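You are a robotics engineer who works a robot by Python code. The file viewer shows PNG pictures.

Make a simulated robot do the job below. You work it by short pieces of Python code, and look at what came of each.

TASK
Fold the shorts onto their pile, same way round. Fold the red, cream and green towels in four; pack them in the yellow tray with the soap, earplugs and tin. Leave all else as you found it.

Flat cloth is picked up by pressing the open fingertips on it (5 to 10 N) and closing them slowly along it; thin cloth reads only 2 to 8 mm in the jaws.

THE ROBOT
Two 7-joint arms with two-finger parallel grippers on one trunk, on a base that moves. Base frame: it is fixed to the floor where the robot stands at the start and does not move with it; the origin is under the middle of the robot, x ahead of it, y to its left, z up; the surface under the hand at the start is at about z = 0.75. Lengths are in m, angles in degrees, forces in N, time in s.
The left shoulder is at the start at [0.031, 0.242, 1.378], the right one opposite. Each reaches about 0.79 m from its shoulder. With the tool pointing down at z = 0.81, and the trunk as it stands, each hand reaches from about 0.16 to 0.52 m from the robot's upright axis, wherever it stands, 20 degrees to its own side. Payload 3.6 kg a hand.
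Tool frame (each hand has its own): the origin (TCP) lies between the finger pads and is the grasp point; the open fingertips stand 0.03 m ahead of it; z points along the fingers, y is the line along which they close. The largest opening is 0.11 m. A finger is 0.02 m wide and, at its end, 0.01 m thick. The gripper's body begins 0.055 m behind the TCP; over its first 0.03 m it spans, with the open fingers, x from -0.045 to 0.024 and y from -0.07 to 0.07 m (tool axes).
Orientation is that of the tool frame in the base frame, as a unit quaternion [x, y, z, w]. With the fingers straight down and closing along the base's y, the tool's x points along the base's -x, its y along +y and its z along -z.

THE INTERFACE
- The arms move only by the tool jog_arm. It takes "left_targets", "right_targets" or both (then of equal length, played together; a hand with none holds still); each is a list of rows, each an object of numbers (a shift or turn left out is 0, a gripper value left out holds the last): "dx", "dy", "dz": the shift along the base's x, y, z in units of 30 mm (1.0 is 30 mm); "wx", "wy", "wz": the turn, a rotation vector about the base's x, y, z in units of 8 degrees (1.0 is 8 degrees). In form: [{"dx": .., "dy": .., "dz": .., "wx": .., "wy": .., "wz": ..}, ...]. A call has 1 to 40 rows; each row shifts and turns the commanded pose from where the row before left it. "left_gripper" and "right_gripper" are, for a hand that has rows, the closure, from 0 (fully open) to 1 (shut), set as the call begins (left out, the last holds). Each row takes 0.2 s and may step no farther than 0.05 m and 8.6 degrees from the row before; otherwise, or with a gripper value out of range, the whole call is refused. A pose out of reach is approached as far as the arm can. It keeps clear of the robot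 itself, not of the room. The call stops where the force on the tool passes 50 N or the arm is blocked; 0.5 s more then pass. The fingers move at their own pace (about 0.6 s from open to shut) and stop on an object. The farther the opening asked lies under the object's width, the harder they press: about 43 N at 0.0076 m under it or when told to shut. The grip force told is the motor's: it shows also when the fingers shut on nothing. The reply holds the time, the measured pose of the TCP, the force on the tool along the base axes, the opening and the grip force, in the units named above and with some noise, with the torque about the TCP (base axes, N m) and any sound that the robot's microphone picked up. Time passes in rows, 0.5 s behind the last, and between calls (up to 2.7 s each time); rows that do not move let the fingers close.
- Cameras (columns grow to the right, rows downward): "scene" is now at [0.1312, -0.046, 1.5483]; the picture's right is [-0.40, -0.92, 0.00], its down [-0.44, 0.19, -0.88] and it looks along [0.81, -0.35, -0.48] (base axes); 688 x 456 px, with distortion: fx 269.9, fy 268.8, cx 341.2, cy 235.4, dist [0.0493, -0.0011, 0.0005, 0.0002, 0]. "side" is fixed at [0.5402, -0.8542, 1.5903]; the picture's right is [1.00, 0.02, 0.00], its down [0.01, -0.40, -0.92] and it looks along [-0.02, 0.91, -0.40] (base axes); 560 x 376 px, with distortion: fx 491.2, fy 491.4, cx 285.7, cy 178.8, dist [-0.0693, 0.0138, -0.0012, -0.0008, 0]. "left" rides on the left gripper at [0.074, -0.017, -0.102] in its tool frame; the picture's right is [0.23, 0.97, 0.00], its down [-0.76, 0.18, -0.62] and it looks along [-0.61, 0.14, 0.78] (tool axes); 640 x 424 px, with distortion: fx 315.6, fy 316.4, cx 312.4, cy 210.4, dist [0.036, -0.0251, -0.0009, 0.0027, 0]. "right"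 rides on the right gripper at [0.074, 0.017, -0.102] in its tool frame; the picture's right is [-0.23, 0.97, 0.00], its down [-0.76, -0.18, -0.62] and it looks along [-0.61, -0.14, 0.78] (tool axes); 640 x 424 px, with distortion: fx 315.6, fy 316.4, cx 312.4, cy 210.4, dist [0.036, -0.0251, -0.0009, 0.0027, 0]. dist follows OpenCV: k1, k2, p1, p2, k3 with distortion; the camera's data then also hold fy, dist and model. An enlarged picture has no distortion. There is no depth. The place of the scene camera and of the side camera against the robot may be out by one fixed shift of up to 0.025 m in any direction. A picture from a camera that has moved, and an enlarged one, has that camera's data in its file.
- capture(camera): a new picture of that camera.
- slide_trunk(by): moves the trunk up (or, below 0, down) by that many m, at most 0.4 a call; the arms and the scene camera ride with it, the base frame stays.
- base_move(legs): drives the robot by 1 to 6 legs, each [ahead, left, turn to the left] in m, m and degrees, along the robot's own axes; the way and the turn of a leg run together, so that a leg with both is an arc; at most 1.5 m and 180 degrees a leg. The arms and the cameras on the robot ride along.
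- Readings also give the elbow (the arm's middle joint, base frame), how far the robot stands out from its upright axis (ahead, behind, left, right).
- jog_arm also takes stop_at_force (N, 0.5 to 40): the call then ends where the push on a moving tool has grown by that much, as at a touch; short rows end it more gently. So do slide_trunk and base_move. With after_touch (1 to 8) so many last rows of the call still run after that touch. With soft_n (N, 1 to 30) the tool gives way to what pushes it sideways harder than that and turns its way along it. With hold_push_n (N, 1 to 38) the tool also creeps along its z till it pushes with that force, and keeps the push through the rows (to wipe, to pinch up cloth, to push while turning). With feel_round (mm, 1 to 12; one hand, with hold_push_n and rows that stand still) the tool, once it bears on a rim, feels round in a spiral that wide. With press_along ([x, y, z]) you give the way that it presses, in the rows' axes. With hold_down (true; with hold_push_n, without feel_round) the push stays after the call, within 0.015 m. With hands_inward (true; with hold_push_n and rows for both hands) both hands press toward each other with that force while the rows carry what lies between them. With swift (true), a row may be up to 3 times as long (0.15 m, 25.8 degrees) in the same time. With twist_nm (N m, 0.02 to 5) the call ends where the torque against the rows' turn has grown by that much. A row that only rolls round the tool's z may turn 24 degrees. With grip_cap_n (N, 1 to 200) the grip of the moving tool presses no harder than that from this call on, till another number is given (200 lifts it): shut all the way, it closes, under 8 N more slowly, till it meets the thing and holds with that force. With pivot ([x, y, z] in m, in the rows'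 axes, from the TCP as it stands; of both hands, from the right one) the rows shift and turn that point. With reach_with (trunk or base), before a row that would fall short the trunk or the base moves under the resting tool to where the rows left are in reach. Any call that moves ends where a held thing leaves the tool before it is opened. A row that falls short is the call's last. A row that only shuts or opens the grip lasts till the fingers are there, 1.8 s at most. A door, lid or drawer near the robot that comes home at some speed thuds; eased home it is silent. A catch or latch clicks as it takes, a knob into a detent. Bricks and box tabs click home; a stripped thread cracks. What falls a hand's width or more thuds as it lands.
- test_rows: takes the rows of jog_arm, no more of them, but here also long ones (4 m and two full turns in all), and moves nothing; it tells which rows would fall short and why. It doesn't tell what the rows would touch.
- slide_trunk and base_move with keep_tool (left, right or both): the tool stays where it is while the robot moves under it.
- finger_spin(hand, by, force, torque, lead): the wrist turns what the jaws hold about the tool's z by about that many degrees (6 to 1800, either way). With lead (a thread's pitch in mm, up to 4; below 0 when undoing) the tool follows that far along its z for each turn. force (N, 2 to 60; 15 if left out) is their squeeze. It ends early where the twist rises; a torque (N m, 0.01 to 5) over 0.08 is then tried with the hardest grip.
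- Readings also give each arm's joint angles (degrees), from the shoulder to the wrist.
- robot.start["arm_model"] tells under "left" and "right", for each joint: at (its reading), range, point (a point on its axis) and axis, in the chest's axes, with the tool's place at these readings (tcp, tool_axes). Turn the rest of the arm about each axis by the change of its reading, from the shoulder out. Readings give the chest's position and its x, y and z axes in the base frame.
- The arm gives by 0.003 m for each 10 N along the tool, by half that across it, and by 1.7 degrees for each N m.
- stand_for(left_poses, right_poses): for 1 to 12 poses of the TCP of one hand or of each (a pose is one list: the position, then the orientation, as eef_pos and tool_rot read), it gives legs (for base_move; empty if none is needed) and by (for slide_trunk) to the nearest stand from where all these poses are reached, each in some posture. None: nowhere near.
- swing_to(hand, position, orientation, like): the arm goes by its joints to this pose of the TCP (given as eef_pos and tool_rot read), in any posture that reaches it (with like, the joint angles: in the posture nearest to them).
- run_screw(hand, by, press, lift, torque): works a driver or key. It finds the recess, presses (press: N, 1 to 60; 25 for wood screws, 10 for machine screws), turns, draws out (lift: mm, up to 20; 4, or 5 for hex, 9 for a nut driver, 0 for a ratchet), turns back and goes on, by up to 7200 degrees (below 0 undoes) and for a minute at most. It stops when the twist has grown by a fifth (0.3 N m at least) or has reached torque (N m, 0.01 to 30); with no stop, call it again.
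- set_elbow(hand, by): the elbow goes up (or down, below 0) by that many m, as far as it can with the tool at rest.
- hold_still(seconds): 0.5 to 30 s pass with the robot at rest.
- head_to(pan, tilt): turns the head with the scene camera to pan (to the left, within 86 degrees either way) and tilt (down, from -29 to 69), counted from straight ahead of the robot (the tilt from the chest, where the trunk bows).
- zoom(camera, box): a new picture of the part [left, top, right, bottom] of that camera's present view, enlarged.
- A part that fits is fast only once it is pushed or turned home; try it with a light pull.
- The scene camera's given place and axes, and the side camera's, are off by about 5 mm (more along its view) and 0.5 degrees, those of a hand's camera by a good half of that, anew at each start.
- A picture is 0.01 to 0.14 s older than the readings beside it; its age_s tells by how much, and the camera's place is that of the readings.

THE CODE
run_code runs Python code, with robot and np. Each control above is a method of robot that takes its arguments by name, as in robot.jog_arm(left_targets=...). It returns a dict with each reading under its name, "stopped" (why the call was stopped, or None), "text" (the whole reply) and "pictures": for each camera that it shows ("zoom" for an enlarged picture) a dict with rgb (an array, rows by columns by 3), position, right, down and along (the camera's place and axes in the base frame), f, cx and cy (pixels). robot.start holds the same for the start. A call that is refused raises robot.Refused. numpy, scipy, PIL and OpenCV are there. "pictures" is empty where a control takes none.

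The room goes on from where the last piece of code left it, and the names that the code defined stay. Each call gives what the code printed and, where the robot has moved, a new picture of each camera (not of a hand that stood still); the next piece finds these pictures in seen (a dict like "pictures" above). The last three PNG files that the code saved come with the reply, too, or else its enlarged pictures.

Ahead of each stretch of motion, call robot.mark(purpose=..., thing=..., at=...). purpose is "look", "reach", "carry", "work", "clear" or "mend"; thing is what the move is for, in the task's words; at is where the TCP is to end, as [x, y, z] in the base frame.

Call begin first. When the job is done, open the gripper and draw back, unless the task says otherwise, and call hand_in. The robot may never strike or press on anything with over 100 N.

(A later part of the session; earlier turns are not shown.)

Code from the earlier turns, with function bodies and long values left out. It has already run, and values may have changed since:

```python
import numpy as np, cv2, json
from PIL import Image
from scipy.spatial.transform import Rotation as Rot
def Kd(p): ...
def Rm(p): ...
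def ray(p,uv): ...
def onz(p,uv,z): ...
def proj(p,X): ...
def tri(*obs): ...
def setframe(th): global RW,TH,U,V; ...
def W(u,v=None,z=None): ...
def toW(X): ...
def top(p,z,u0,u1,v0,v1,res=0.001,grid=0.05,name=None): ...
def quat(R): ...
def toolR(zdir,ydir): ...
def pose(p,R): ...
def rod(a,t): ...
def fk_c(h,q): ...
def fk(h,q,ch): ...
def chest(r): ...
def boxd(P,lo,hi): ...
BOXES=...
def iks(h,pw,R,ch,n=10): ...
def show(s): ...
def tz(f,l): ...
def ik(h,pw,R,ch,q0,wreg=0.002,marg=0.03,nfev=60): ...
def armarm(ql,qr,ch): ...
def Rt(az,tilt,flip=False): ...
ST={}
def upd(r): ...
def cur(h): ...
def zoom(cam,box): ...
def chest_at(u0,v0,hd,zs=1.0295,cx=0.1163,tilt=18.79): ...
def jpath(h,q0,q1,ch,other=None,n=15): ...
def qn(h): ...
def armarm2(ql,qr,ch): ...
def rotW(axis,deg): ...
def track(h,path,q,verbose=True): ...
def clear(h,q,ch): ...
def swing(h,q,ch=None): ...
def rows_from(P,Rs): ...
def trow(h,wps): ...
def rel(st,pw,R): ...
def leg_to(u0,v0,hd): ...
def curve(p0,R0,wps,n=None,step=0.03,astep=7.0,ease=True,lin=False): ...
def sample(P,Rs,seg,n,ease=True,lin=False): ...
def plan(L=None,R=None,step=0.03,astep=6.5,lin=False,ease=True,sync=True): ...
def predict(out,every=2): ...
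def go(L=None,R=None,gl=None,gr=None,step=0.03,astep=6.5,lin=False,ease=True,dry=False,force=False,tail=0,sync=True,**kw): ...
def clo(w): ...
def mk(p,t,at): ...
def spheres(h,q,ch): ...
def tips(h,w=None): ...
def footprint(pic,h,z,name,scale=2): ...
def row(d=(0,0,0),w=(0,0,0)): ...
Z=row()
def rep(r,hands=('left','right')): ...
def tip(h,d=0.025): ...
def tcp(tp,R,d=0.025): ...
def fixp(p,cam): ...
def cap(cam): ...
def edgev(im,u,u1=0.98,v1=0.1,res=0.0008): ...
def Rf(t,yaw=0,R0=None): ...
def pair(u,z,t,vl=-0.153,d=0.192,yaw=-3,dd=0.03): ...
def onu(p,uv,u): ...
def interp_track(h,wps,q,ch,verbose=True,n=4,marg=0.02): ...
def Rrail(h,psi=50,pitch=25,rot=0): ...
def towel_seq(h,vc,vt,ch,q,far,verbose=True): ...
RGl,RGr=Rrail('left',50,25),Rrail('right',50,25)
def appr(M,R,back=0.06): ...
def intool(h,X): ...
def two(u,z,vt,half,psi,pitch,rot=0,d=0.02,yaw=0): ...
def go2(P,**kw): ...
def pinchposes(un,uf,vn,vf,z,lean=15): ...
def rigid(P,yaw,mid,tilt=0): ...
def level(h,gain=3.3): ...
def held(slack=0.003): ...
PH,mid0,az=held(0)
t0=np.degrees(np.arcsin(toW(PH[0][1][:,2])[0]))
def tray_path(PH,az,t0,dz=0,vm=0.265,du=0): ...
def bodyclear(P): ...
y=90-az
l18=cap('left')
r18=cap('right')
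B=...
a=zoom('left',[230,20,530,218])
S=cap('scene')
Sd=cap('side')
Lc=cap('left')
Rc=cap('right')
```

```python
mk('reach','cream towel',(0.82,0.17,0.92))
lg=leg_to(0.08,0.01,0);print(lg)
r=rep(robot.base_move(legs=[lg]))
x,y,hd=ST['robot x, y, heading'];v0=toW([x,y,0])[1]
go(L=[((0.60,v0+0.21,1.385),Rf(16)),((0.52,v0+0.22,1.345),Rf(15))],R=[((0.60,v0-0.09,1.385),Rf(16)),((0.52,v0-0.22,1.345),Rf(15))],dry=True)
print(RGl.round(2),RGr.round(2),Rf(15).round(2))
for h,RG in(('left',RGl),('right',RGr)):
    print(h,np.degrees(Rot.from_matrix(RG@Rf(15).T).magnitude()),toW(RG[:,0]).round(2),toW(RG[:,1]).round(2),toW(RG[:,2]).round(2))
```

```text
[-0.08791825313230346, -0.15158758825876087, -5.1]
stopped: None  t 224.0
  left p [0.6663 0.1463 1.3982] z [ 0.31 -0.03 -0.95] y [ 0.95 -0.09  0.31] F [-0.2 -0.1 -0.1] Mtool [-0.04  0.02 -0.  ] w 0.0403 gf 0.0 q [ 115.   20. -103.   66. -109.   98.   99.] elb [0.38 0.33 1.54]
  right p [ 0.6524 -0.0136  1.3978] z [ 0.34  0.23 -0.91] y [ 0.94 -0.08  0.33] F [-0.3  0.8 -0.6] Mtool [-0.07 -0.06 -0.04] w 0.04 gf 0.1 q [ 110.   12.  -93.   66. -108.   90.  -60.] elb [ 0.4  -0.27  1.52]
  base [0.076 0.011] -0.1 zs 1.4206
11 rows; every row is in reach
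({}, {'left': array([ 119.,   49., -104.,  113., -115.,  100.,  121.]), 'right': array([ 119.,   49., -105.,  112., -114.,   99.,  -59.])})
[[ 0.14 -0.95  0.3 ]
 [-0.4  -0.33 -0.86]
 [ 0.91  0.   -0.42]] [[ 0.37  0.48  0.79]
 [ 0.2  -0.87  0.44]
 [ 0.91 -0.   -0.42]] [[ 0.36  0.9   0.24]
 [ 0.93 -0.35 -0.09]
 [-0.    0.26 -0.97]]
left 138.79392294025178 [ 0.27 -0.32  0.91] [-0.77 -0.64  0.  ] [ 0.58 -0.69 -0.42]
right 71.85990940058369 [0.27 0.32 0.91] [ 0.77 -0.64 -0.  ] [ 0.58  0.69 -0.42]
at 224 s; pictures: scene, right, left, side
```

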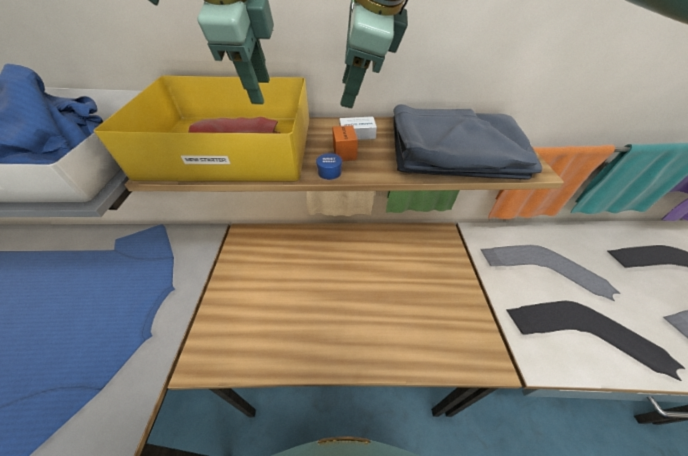

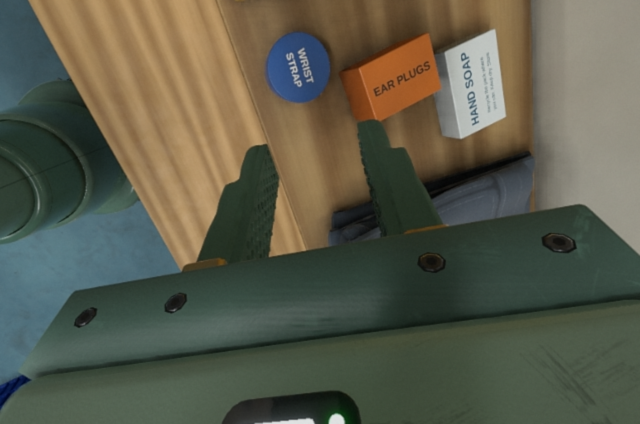

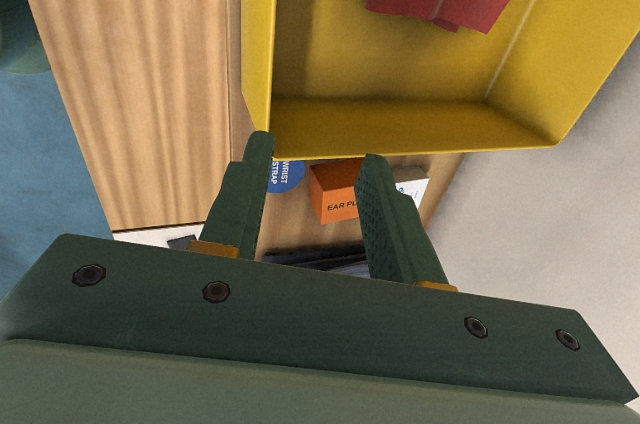

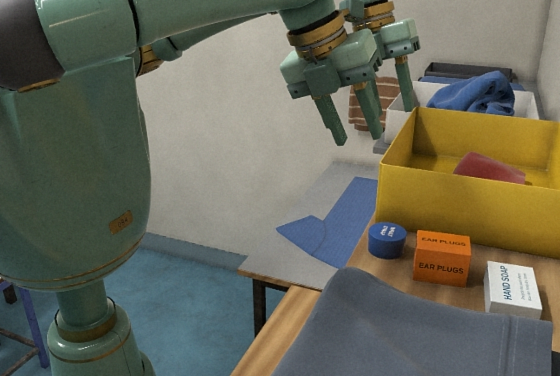

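```python
IT={'right':fixp(seen['right'],'right'),'left':seen['left'],'scene':fixp(seen['scene'],'scene'),'side':seen['side']}
IT['zs']=fixp(zoom('scene',[290,95,400,190]),'scene');IT['zr']=fixp(zoom('right',[240,0,540,170]),'right')
mk('reach','cream towel',(0.52,v0+0.22,0.955))
go(L=[((0.60,v0+0.19,1.385),Rf(16)),((0.52,v0+0.22,1.345),Rf(15))],R=[((0.60,v0-0.10,1.385),Rf(16)),((0.52,v0-0.22,1.345),Rf(15))],gl=clo(0.06),gr=clo(0.06))
r=rep(robot.slide_trunk(by=-0.39))
r=robot.head_to(pan=0,tilt=24);upd(r)
```

```text
stopped: None  t 226.5
  left p [0.5195 0.2309 1.3449] z [ 0.26 -0.   -0.97] y [ 0.97 -0.    0.26] F [0.  0.  0.1] Mtool [ 0.01  0.02 -0.  ] w 0.0605 gf 0.0 q [ 118.   50. -104.  113. -115.  100.  121.] elb [0.31 0.47 1.52]
  right p [ 0.5199 -0.2097  1.3455] z [ 0.26  0.   -0.97] y [0.97 0.   0.26] F [-0.1  0.3 -0.4] Mtool [-0.03 -0.04 -0.01] w 0.0598 gf 0.1 q [ 119.   49. -104.  112. -114.   99.  -59.] elb [ 0.31 -0.45  1.52]
  base [0.076 0.011] -0.1 zs 1.4206
stopped: None  t 232.1
  left p [0.5197 0.2306 0.9564] z [ 0.26 -0.   -0.96] y [ 0.96 -0.    0.26] F [-0.1 -0.3  0.1] Mtool [-0.02  0.04  0.  ] w 0.0605 gf 0.0 q [ 117.   58.  -73.  136. -128.  126.  124.] elb [0.4  0.5  1.06]
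  right p [ 0.5192 -0.2094  0.9555] z [ 0.26 -0.   -0.96] y [0.96 0.   0.26] F [-0.   0.9 -0.3] Mtool [-0.02 -0.12 -0.  ] w 0.0598 gf 0.1 q [ 127.   58.  -84.  135. -122.  117.  -52.] elb [ 0.39 -0.48  1.09]
  base [0.076 0.011] -0.1 zs 1.0312
at 233 s; pictures: scene, right, left, side, 334_zoom.png, 335_zoom.png
```

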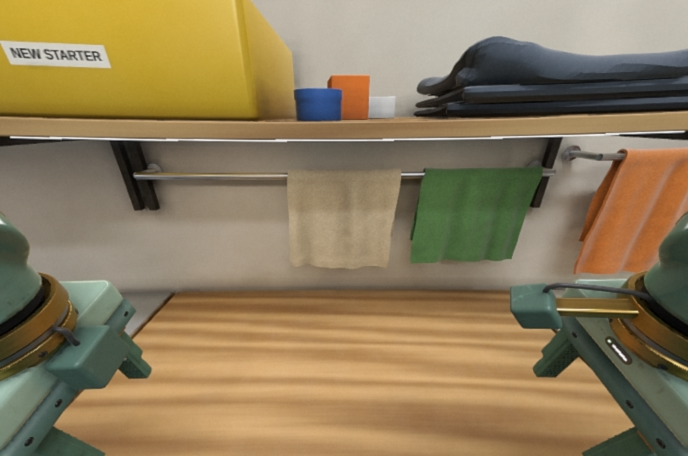

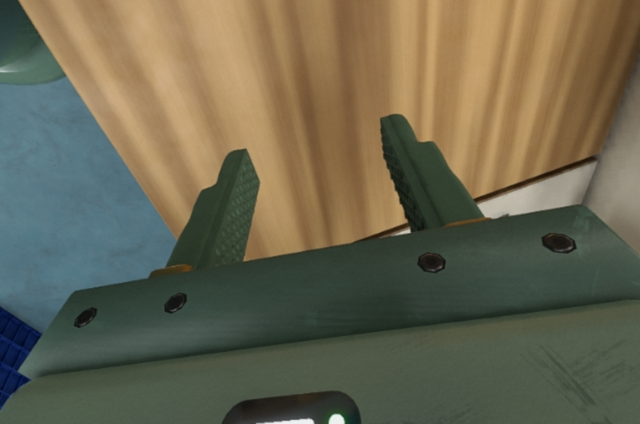

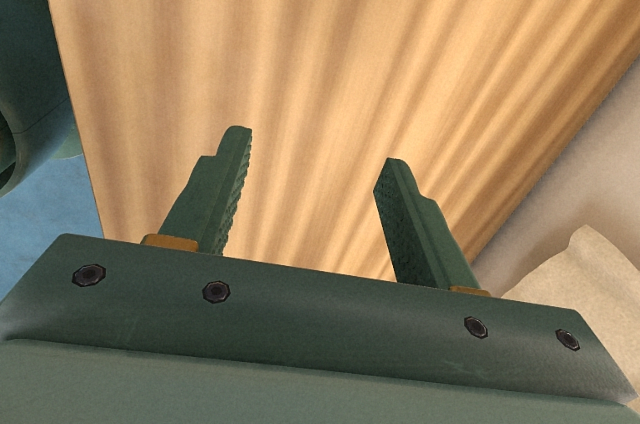

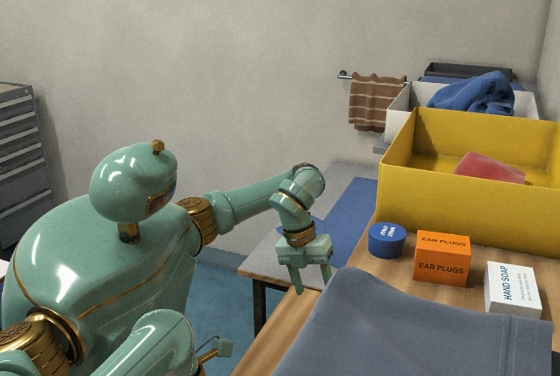

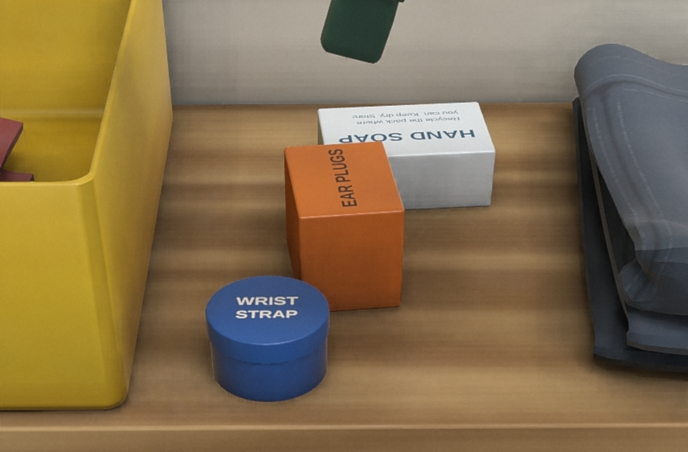

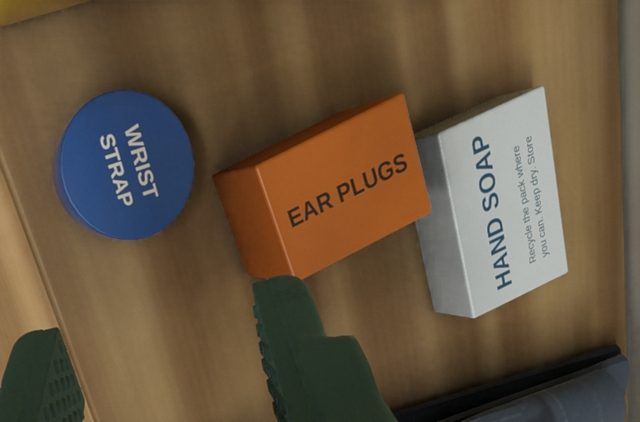

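```python
ZS=fixp(zoom('scene',[260,160,440,280]),'scene')
Image.fromarray(ZS['rgb']).resize((1376,912),Image.LANCZOS).save('a.png')
print(ZS['rgb'].shape)
S1=fixp(seen['scene'],'scene')
for uv in[(290,264),(387,265)]: print(onu(S1,uv,0.905))
Ml=np.array([0.91,0.095,0.87]);Mr=np.array([0.895,-0.075,0.885])
go(L=[(tcp(Ml,RGl,0.13),RGl)],R=[(tcp(Mr,RGr,0.13),RGr)],dry=True,astep=7.5)
print(tcp(Ml,RGl,0.13),tcp(Mr,RGr,0.13))
```

```text
(452, 688, 3)
[0.905  0.1314 0.8731]
[ 0.905  -0.0987  0.87  ]
21 rows; every row is in reach
({'r_shelf': 0.018}, {'left': array([107.,  43., -92.,  74., -61.,  33., -51.]), 'right': array([ 89.,  41., -58.,  79., -97.,  51., -41.])})
[0.8343 0.1853 0.9249] [ 0.8193 -0.1653  0.9399]
at 233 s; pictures: scene, side, a.png
```

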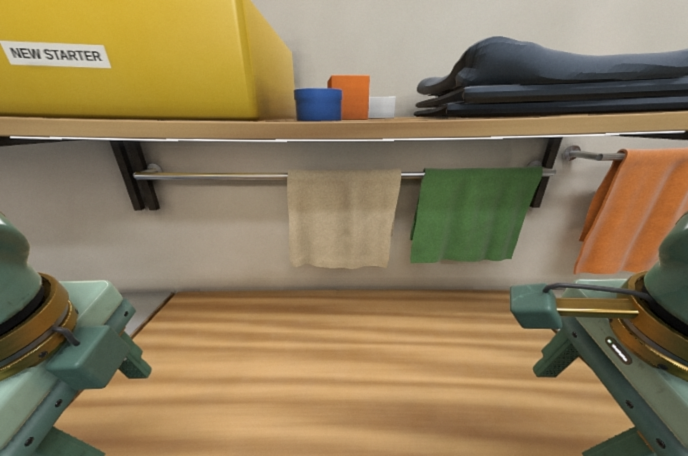

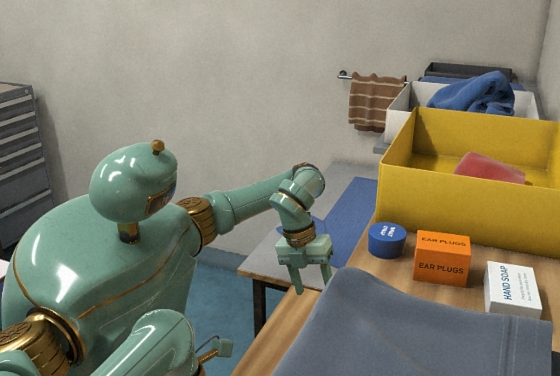

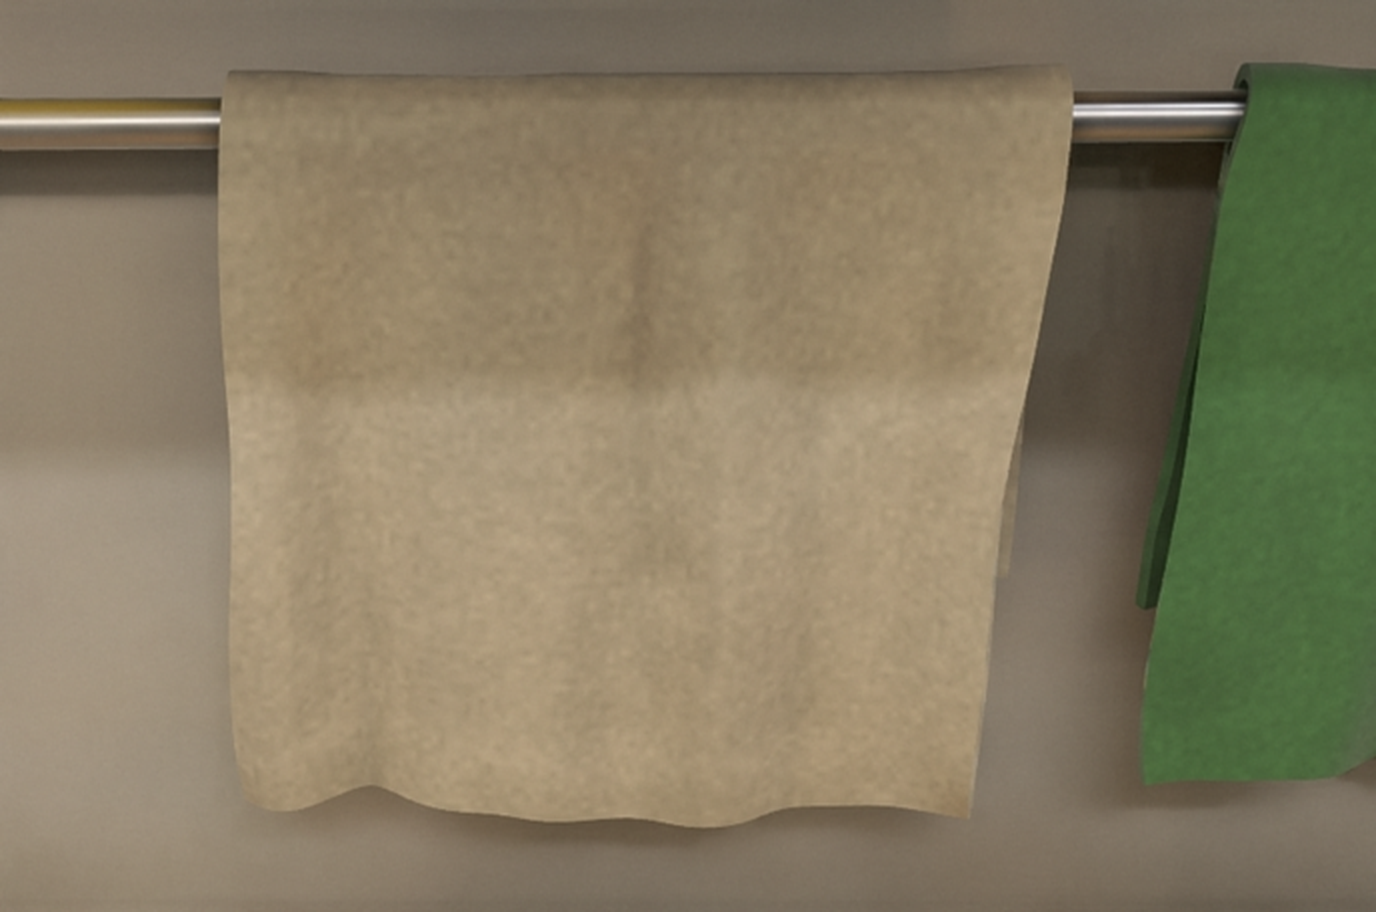

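```python
Ml=np.array([0.905,0.10,0.872]);Mr=np.array([0.895,-0.072,0.878])
pl,pr=tcp(Ml,RGl,0.13),tcp(Mr,RGr,0.13)
from scipy.spatial.transform import Slerp
def half(Ra,Rb,t): return Slerp([0,1],Rot.from_matrix([Ra,Rb]))(t).as_matrix()
for zm,t in((0.90,0.6),(0.88,0.6),(0.90,0.8)):
    go(L=[((0.66,0.215,zm),half(cur('left')[1],RGl,t)),(pl,RGl)],R=[((0.66,-0.195,zm),half(cur('right')[1],RGr,t)),(pr,RGr)],dry=True,astep=7.5)
```

```text
21 rows; every row is in reach
({}, {'left': array([ 133.,   34., -139.,   75., -147.,  -26.,   91.]), 'right': array([ 91.,  42., -62.,  79., -93.,  48., -40.])})
21 rows; every row is in reach
({}, {'left': array([ 115.,   43., -104.,   75.,  -46.,   29.,  -57.]), 'right': array([ 91.,  42., -63.,  79., -93.,  47., -40.])})
23 rows; left hand would fall short: row 5, 6, 7, 8 (row 5: joint 4 at its end (1 is at the shoulder); short by 0.006 m and 6.0 degrees; another posture of the arm reaches the last pose; with reach_with the robot looks for a place from which the rows are in reach)
({}, {'left': array([ 119.,   42., -112.,   75.,  -33.,   26.,  -65.]), 'right': array([ 93.,  43., -67.,  79., -90.,  45., -40.])})
at 233 s; pictures: scene, side
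```

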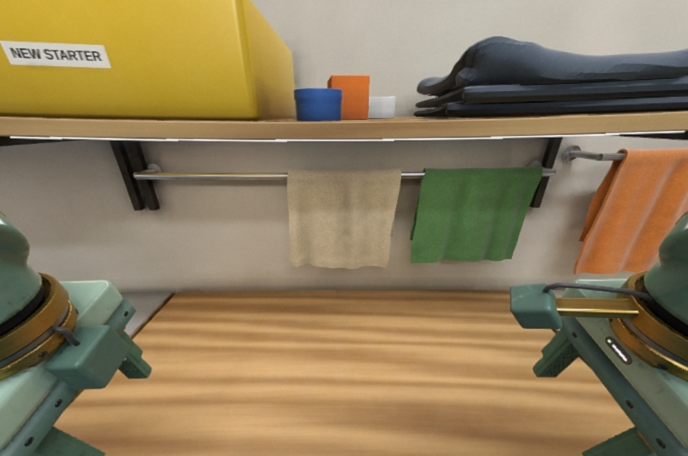

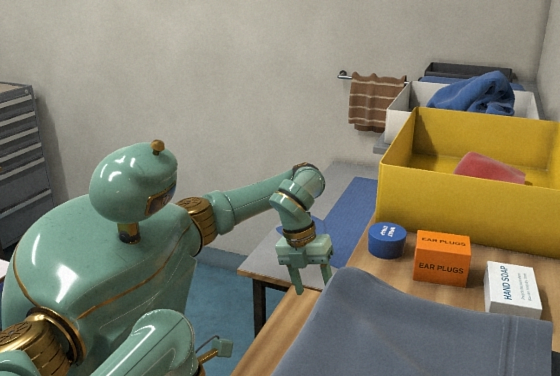

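```python
def qtrack(L=None,R=None,step=0.03,astep=6.5,every=2):
    rows,out=plan(L,R,step,astep,False,True,True);ch=chest(ST)
    for h,(P,Rs) in out.items():
        q=qn(h);o=[];mc={}
        for i in range(1,len(P)):
            s=ik(h,P[i],Rs[i],ch,q,marg=-1,nfev=15);q=s['q'];o.append(q)
            for k,v in s['cl'].items(): mc[k]=min(mc.get(k,9),v)
        o=np.array(o);print(h,'min j6',o[:,5].min().round(),'max j4',o[:,3].max().round(),'end',o[-1].round(),{k:v for k,v in mc.items() if v<0.05},len(P))
    print(robot.test_rows(**rows)['text'][:200])
for um,zm,t in((0.68,0.90,0.45),(0.68,0.89,0.5),(0.70,0.89,0.55)):
    qtrack(L=[((um,0.215,zm),half(cur('left')[1],RGl,t)),(pl,RGl)],R=[((um,-0.195,zm),half(cur('right')[1],RGr,t+0.1)),(pr,RGr)],astep=7.5)
```

```text
left min j6 11.0 max j4 135.0 end [108.  44. -93.  75. -60.  33. -51.] {} 22
right min j6 49.0 max j4 134.0 end [ 89.  41. -60.  79. -96.  49. -40.] {} 22
every row is in reach
left min j6 10.0 max j4 135.0 end [110.  44. -96.  75. -57.  32. -52.] {} 22
right min j6 49.0 max j4 135.0 end [ 90.  41. -61.  79. -95.  49. -40.] {} 22
every row is in reach
left min j6 11.0 max j4 135.0 end [109.  44. -94.  75. -58.  32. -51.] {} 22
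right min j6 49.0 max j4 135.0 end [ 90.  41. -61.  79. -95.  49. -40.] {} 22
every row is in reach
at 233 s; pictures: scene, side
```

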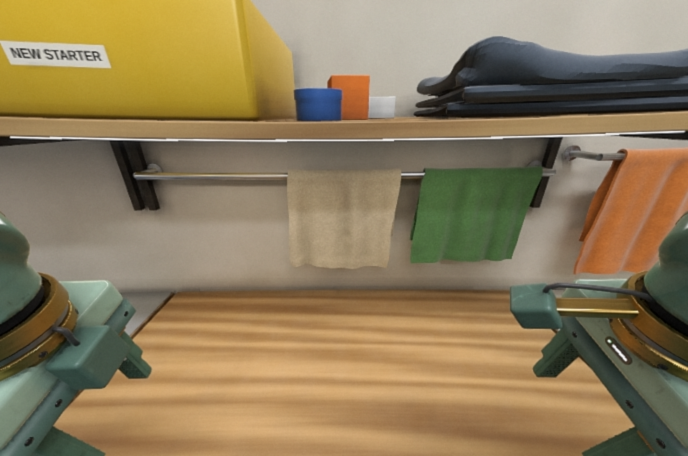

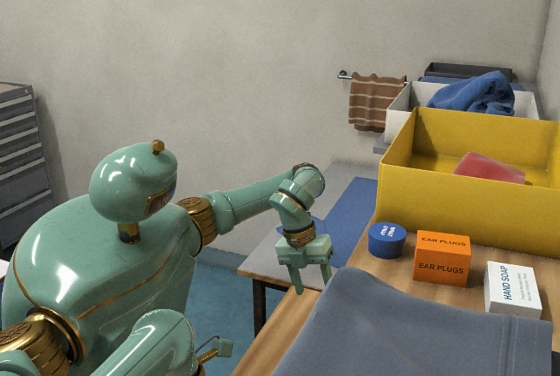

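```python
def swt(Ra,Rb,t,tr=None):
    "swing-twist interpolation"
    za,zb=Ra[:,2],Rb[:,2];ax=np.cross(za,zb);an=np.arctan2(np.linalg.norm(ax),za@zb);ax=ax/max(np.linalg.norm(ax),1e-9)
    Sw=Rot.from_rotvec(ax*an).as_matrix();tw=Rot.from_matrix((Sw@Ra).T@Rb).as_rotvec()[2]
    return Rot.from_rotvec(ax*an*t).as_matrix()@Ra@Rot.from_rotvec([0,0,tw*(t if tr is None else tr)]).as_matrix()
Rl0,Rr0=cur('left')[1],cur('right')[1]
Lp=[((0.62,0.22,0.905),swt(Rl0,RGl,0.35)),((0.73,0.205,0.90),swt(Rl0,RGl,0.72)),(pl,RGl)]
Rp=[((0.62,-0.20,0.905),swt(Rr0,RGr,0.35)),((0.73,-0.185,0.90),swt(Rr0,RGr,0.75)),(pr,RGr)]
qtrack(L=Lp,R=Rp,astep=7.5)
```

```text
left min j6 45.0 max j4 135.0 end [ 92.  42. -66.  75. -88.  46. -44.] {} 22
right min j6 49.0 max j4 135.0 end [ 89.  41. -60.  79. -95.  49. -40.] {} 22
every row is in reach
at 233 s; pictures: scene, side
```

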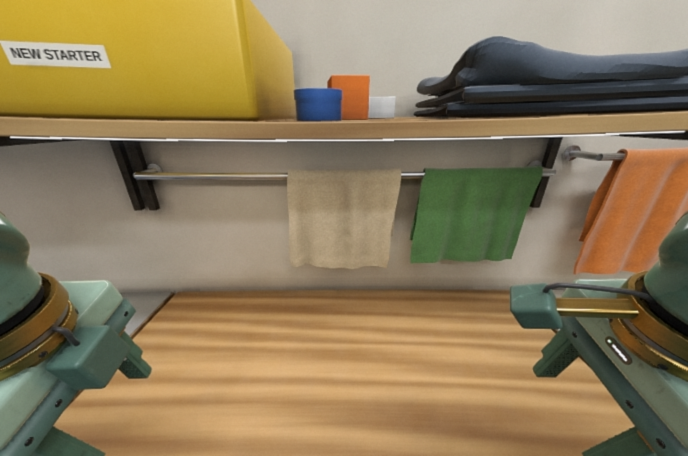

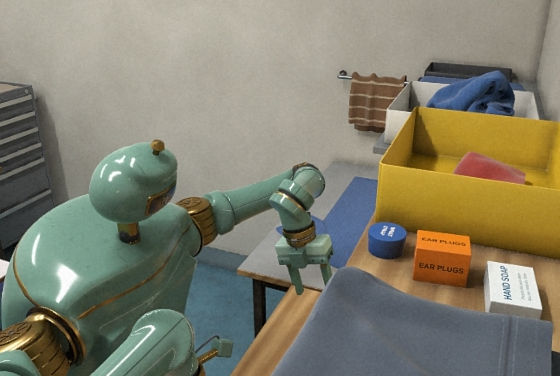

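```python
mk('reach','cream towel',pl)
go(L=Lp,R=Rp,astep=7.5)
```

```text
stopped: None  t 238.0
  left p [0.8293 0.1901 0.9255] z [ 0.58 -0.69 -0.42] y [-0.76 -0.64 -0.  ] F [ 0.3 -0.5 -2. ] Mtool [ 0.02  0.21 -0.01] w 0.0605 gf 0.1 q [ 93.  42. -66.  76. -88.  46. -44.] elb [0.46 0.44 0.97]
  right p [ 0.8196 -0.1621  0.9329] z [ 0.58  0.7  -0.42] y [ 0.77 -0.64 -0.  ] F [-1.   0.8  0.3] Mtool [-0.12 -0.02  0.01] w 0.0598 gf 0.0 q [ 90.  41. -60.  79. -95.  49. -40.] elb [ 0.45 -0.42  0.96]
  base [0.076 0.011] -0.1 zs 1.0306
at 238 s; pictures: scene, right, left, side
```

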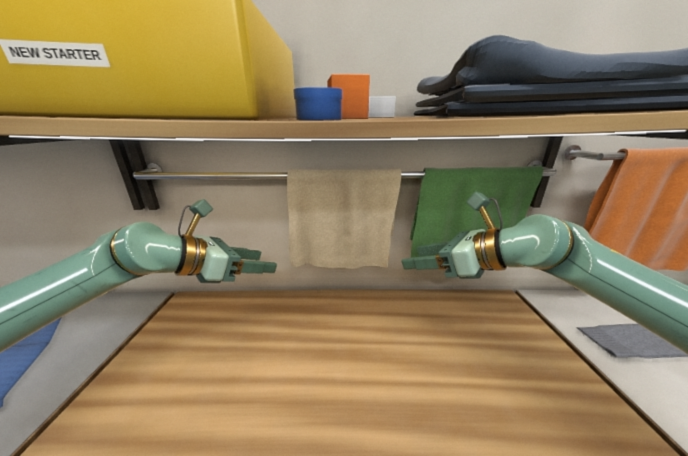

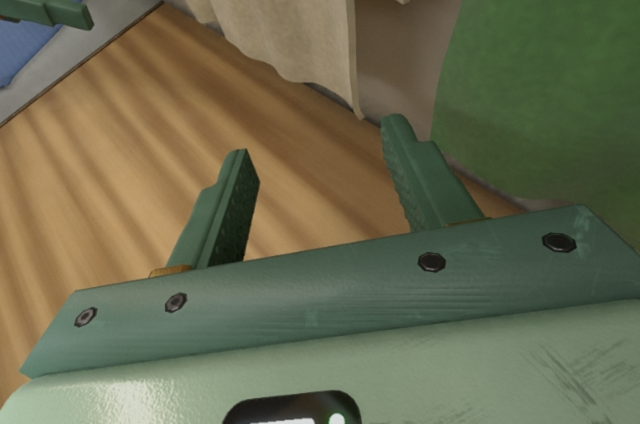

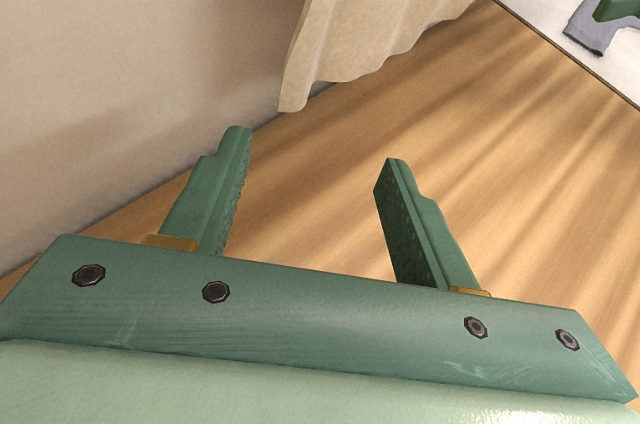

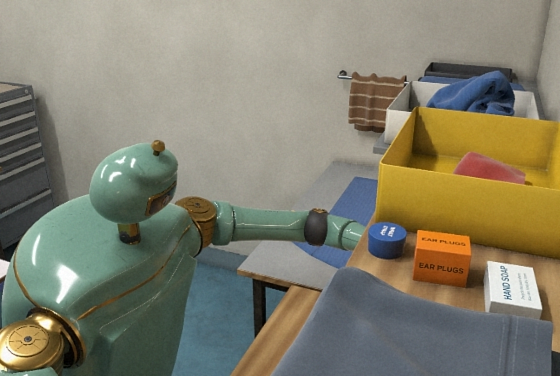

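```python
ZL=zoom('left',[230,0,440,140]);ZR=fixp(zoom('right',[230,0,440,140]),'right');ZS=fixp(zoom('scene',[260,190,420,296]),'scene')
Image.fromarray(ZL['rgb']).save('a.png');Image.fromarray(ZR['rgb']).save('b.png');Image.fromarray(ZS['rgb']).save('c.png')
print(ZL['rgb'].shape,ZS['rgb'].shape)
```

```text
(422, 640, 3) (452, 688, 3)
at 238 s; pictures: a.png, b.png, c.png
```

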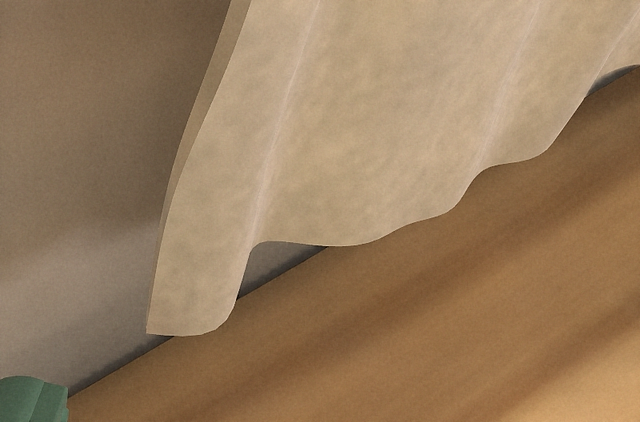

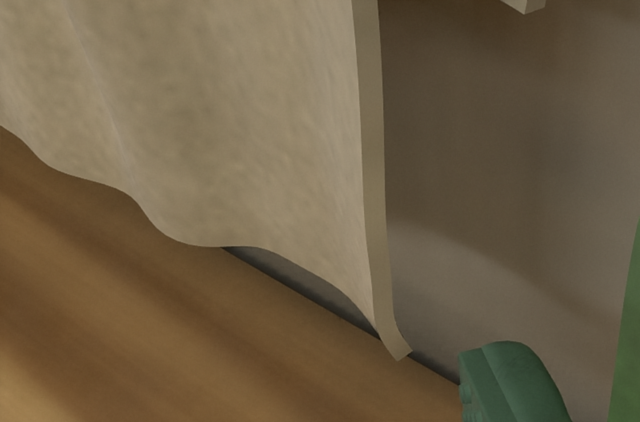

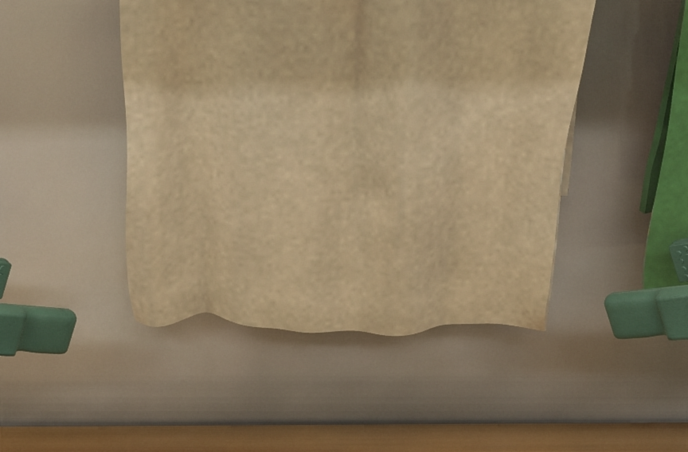

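```python
for a,b in(((148,333),(131,313)),((200,335),(145,326)),((232,312),(165,325)),((256,243),(205,312))):
    X,e=tri((ZL,a),(ZS,b));print('L',toW(X).round(4),np.round(e,4))
for a,b in(((398,360),(546,330)),((345,295),(500,323)),((250,247),(445,325)),((190,243),(400,336))):
    X,e=tri((ZR,a),(ZS,b));print('R',toW(X).round(4),np.round(e,4))
X,e=tri((ZR,(527,13)),(ZS,(568,196)));print('backR',toW(X).round(4),np.round(e,4))
X,e=tri((ZR,(372,200)),(ZS,(556,230)));print('edgeR',toW(X).round(4),np.round(e,4))
```

```text
L [0.9049 0.1324 0.873 ] [0.0017 0.0017]
L [0.898  0.1227 0.8704] [0. 0.]
L [0.8989 0.1118 0.8705] [0. 0.]
L [0.9118 0.0913 0.8708] [0.0004 0.0004]
R [ 0.9068 -0.1035  0.858 ] [0.0044 0.0044]
R [ 0.9155 -0.0783  0.8575] [0.0042 0.0042]
R [ 0.913  -0.0461  0.8583] [0.0035 0.0035]
R [ 0.9106 -0.0211  0.8511] [0.0048 0.0048]
backR [ 0.9383 -0.1147  0.9269] [0.0035 0.0035]
edgeR [ 0.9024 -0.1062  0.9171] [0.0098 0.0098]
at 238 s; pictures: none, as the robot has not moved
```

```python
for z in (0.858,0.864,0.87,0.876): print(z,toW(onz(ZR,(398,360),z)).round(4),toW(onz(ZR,(345,295),z)).round(4),toW(onz(ZR,(250,247),z)).round(4))
def fingpts(h):
    p,R=cur(h);w=ST[h+'_grip_width'];return np.array([W(p)+R@np.array([x,s*(w/2+t),0.03]) for s in(-1,1) for x in(-0.01,0.01) for t in(0,0.01)])
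def mark(pic,X,col=(255,0,0),sc=1):
    im=np.ascontiguousarray(pic['rgb']).copy()
    if sc!=1: im=cv2.resize(im,None,fx=sc,fy=sc,interpolation=cv2.INTER_CUBIC)
    for a in proj(pic,X): cv2.circle(im,(int(a[0]*sc),int(a[1]*sc)),2,col,-1)
    return im
Z2=fixp(zoom('scene',[240,215,440,300]),'scene')
X=np.vstack([fingpts('left'),fingpts('right')])
Image.fromarray(mark(Z2,X,sc=2)).save('a.png')
Image.fromarray(np.vstack([mark(cap('left'),X),mark(cap('right'),X)])).save('b.png')
```

```text
0.858 [ 0.9027 -0.1078  0.858 ] [ 0.9111 -0.0831  0.858 ] [ 0.9098 -0.0499  0.858 ]
0.864 [ 0.8991 -0.1116  0.864 ] [ 0.9072 -0.0876  0.864 ] [ 0.9059 -0.0555  0.864 ]
0.87 [ 0.8954 -0.1154  0.87  ] [ 0.9032 -0.0922  0.87  ] [ 0.902  -0.0612  0.87  ]
0.876 [ 0.8917 -0.1191  0.876 ] [ 0.8993 -0.0968  0.876 ] [ 0.8981 -0.0668  0.876 ]
at 238 s; pictures: a.png, b.png
```

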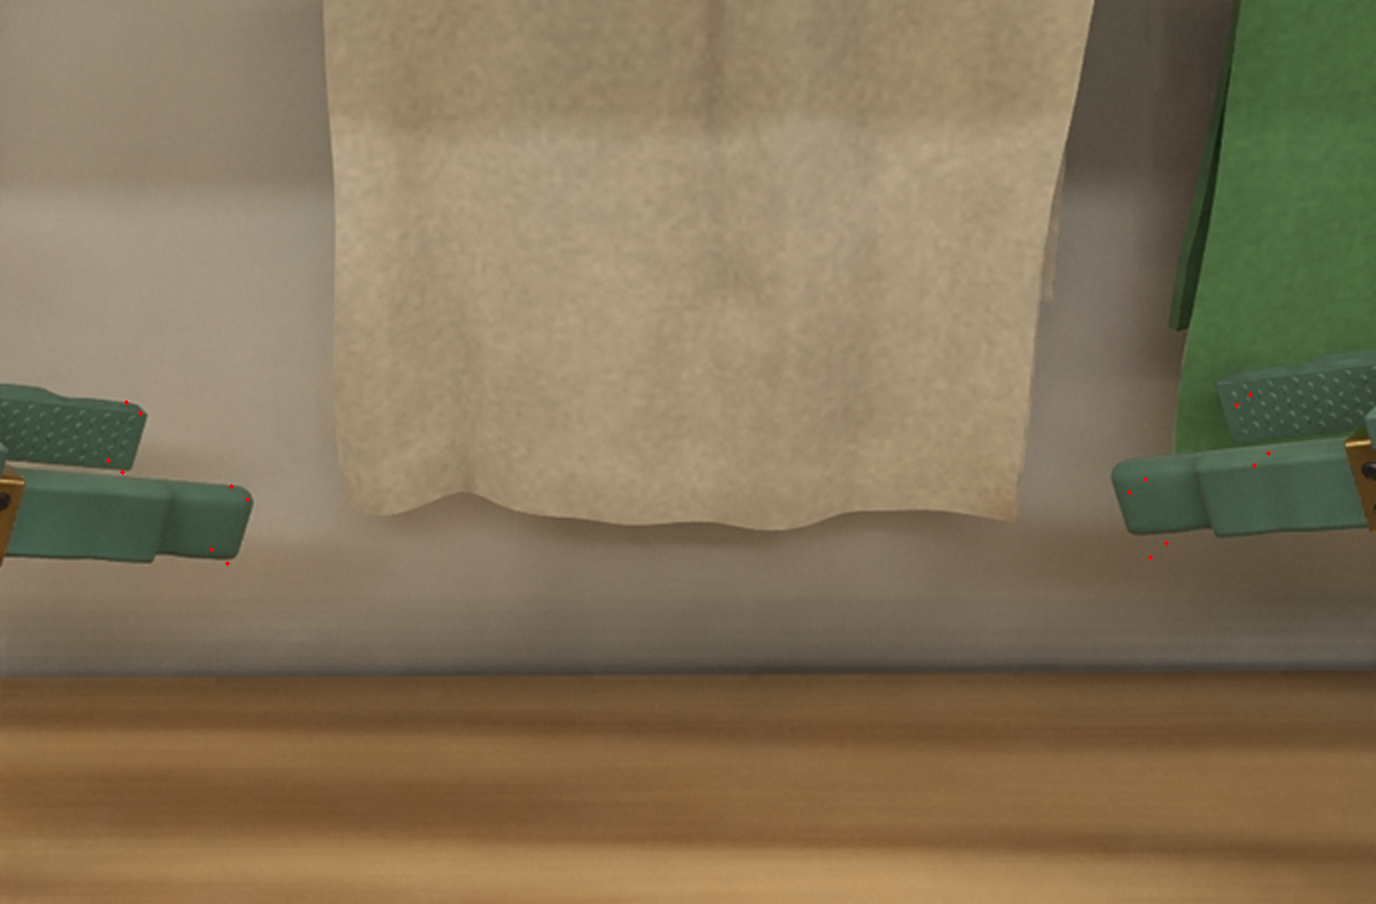

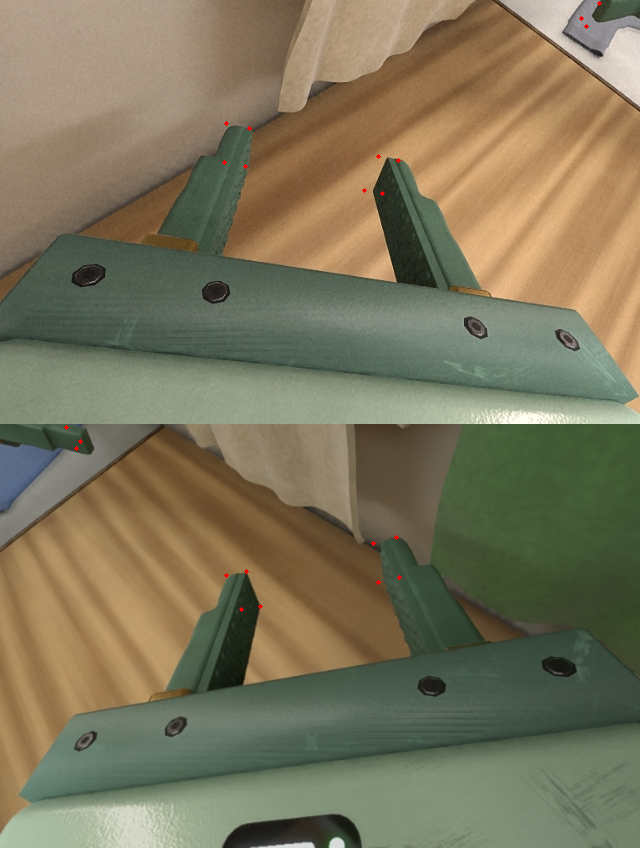

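```python
Ml=np.array([0.902,0.105,0.881]);Mr=np.array([0.903,-0.082,0.874])
mk('reach','cream towel',tcp(Ml,RGl,0.03))
go(L=appr(Ml,RGl),R=appr(Mr,RGr),step=0.018)
Z2=fixp(zoom('scene',[260,200,420,306]),'scene')
```

```text
stopped: None  t 239.8
  left p [0.8849 0.1258 0.8939] z [ 0.58 -0.7  -0.42] y [-0.77 -0.64 -0.  ] F [ 0.4 -0.6 -2. ] Mtool [ 0.01  0.21 -0.01] w 0.0605 gf 0.0 q [ 94.  24. -66.  53. -86.  46. -55.] elb [0.5  0.35 0.96]
  right p [ 0.8851 -0.1032  0.8866] z [ 0.58  0.69 -0.42] y [ 0.77 -0.64 -0.  ] F [-1.7  0.7 -0.2] Mtool [-0.17  0.06  0.01] w 0.0598 gf 0.1 q [ 91.  22. -60.  52. -92.  48. -54.] elb [ 0.5  -0.33  0.95]
  base [0.076 0.011] -0.1 zs 1.0306
at 240 s; pictures: scene, right, left, side, 365_zoom.png
```

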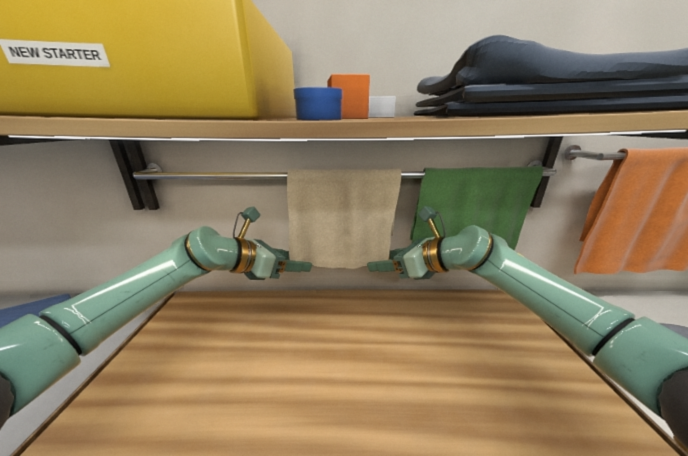

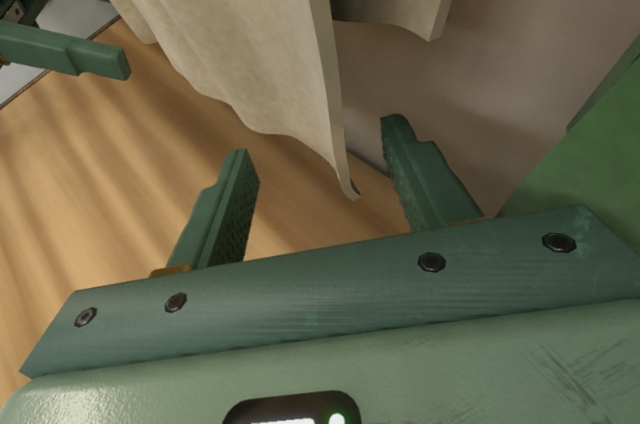

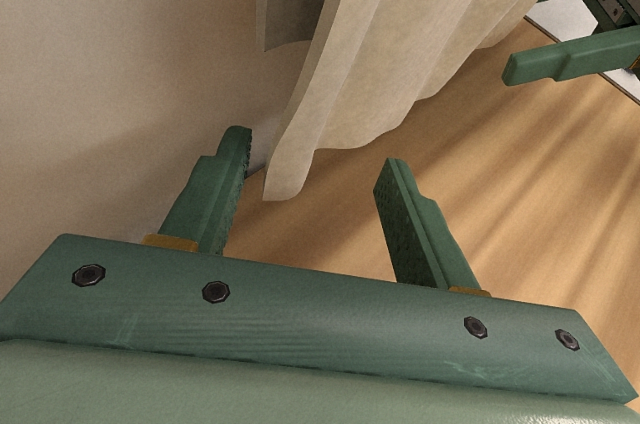

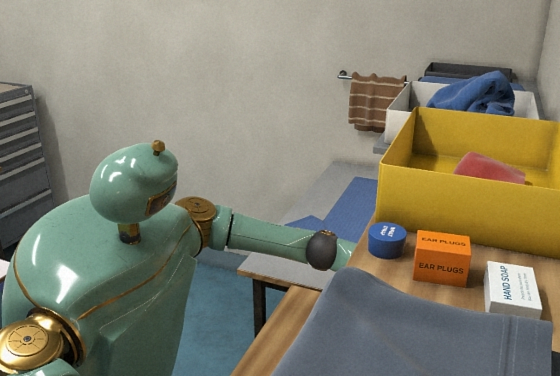

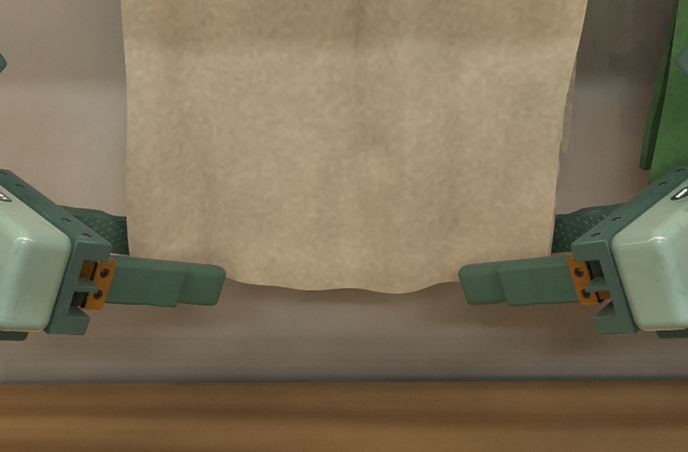

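```python
r=rep(robot.jog_arm(left_targets=[Z]*5,right_targets=[Z]*5,left_gripper=1,right_gripper=1,grip_cap_n=40))
Z2=fixp(zoom('scene',[260,200,420,306]),'scene')
```

```text
stopped: None  t 241.7
    left_mean force : [0.25, -0.67, -2.03]
    right_mean force : [-1.23, 1.09, -0.04]
  left p [0.8844 0.1259 0.8937] z [ 0.58 -0.7  -0.42] y [-0.77 -0.64  0.  ] F [ 0.3 -0.6 -2.1] Mtool [ 0.02  0.21 -0.02] w 0.0031 gf 43.4 q [ 94.  24. -66.  53. -86.  46. -54.] elb [0.5  0.36 0.96]
  right p [ 0.8846 -0.1033  0.8864] z [ 0.58  0.69 -0.43] y [ 0.76 -0.65 -0.  ] F [-1.6  0.5  0. ] Mtool [-0.14  0.03  0.02] w 0.0028 gf 43.5 q [ 91.  22. -60.  52. -92.  48. -54.] elb [ 0.5  -0.33  0.95]
  base [0.076 0.011] -0.1 zs 1.0306
at 242 s; pictures: scene, right, left, side, 368_zoom.png
```

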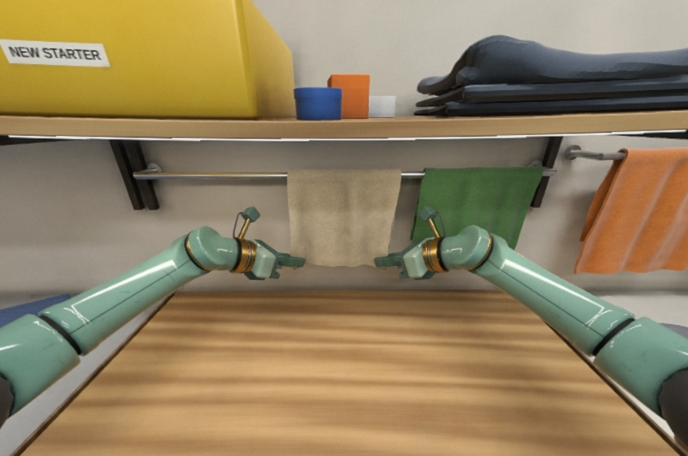

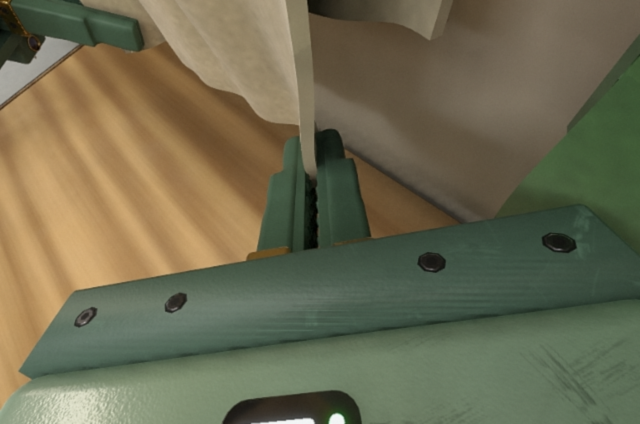

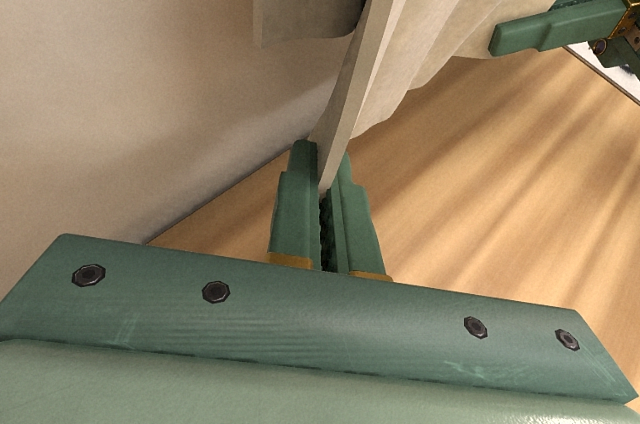

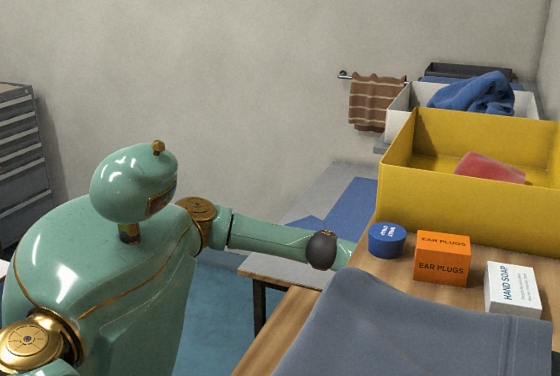

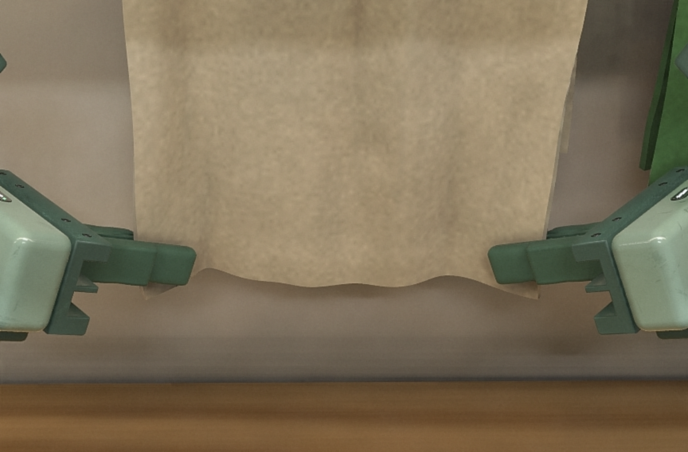

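```python
vc=0.011;vt=0.011
P=[two(0.81,0.90,vc,0.101,52,25,6),two(0.66,0.95,vc,0.103,55,25,12),two(0.52,1.03,vt,0.104,62,22,10),two(0.50,1.10,vt,0.106,65,15,10),two(0.485,1.14,vt,0.107,66,12,10)]
qtrack(L=[p[0] for p in P],R=[p[1] for p in P],step=0.025)
```

```text
left min j6 39.0 max j4 140.0 end [145.  76. -85. 139. -65.  40.   1.] {'shelf': 0.03, 'rail': 0.034} 24
right min j6 47.0 max j4 140.0 end [110.  71. -46. 138. -79.  52.   7.] {'shelf': 0.03, 'rail': 0.039} 24
every row is in reach
at 242 s; pictures: scene, side
```

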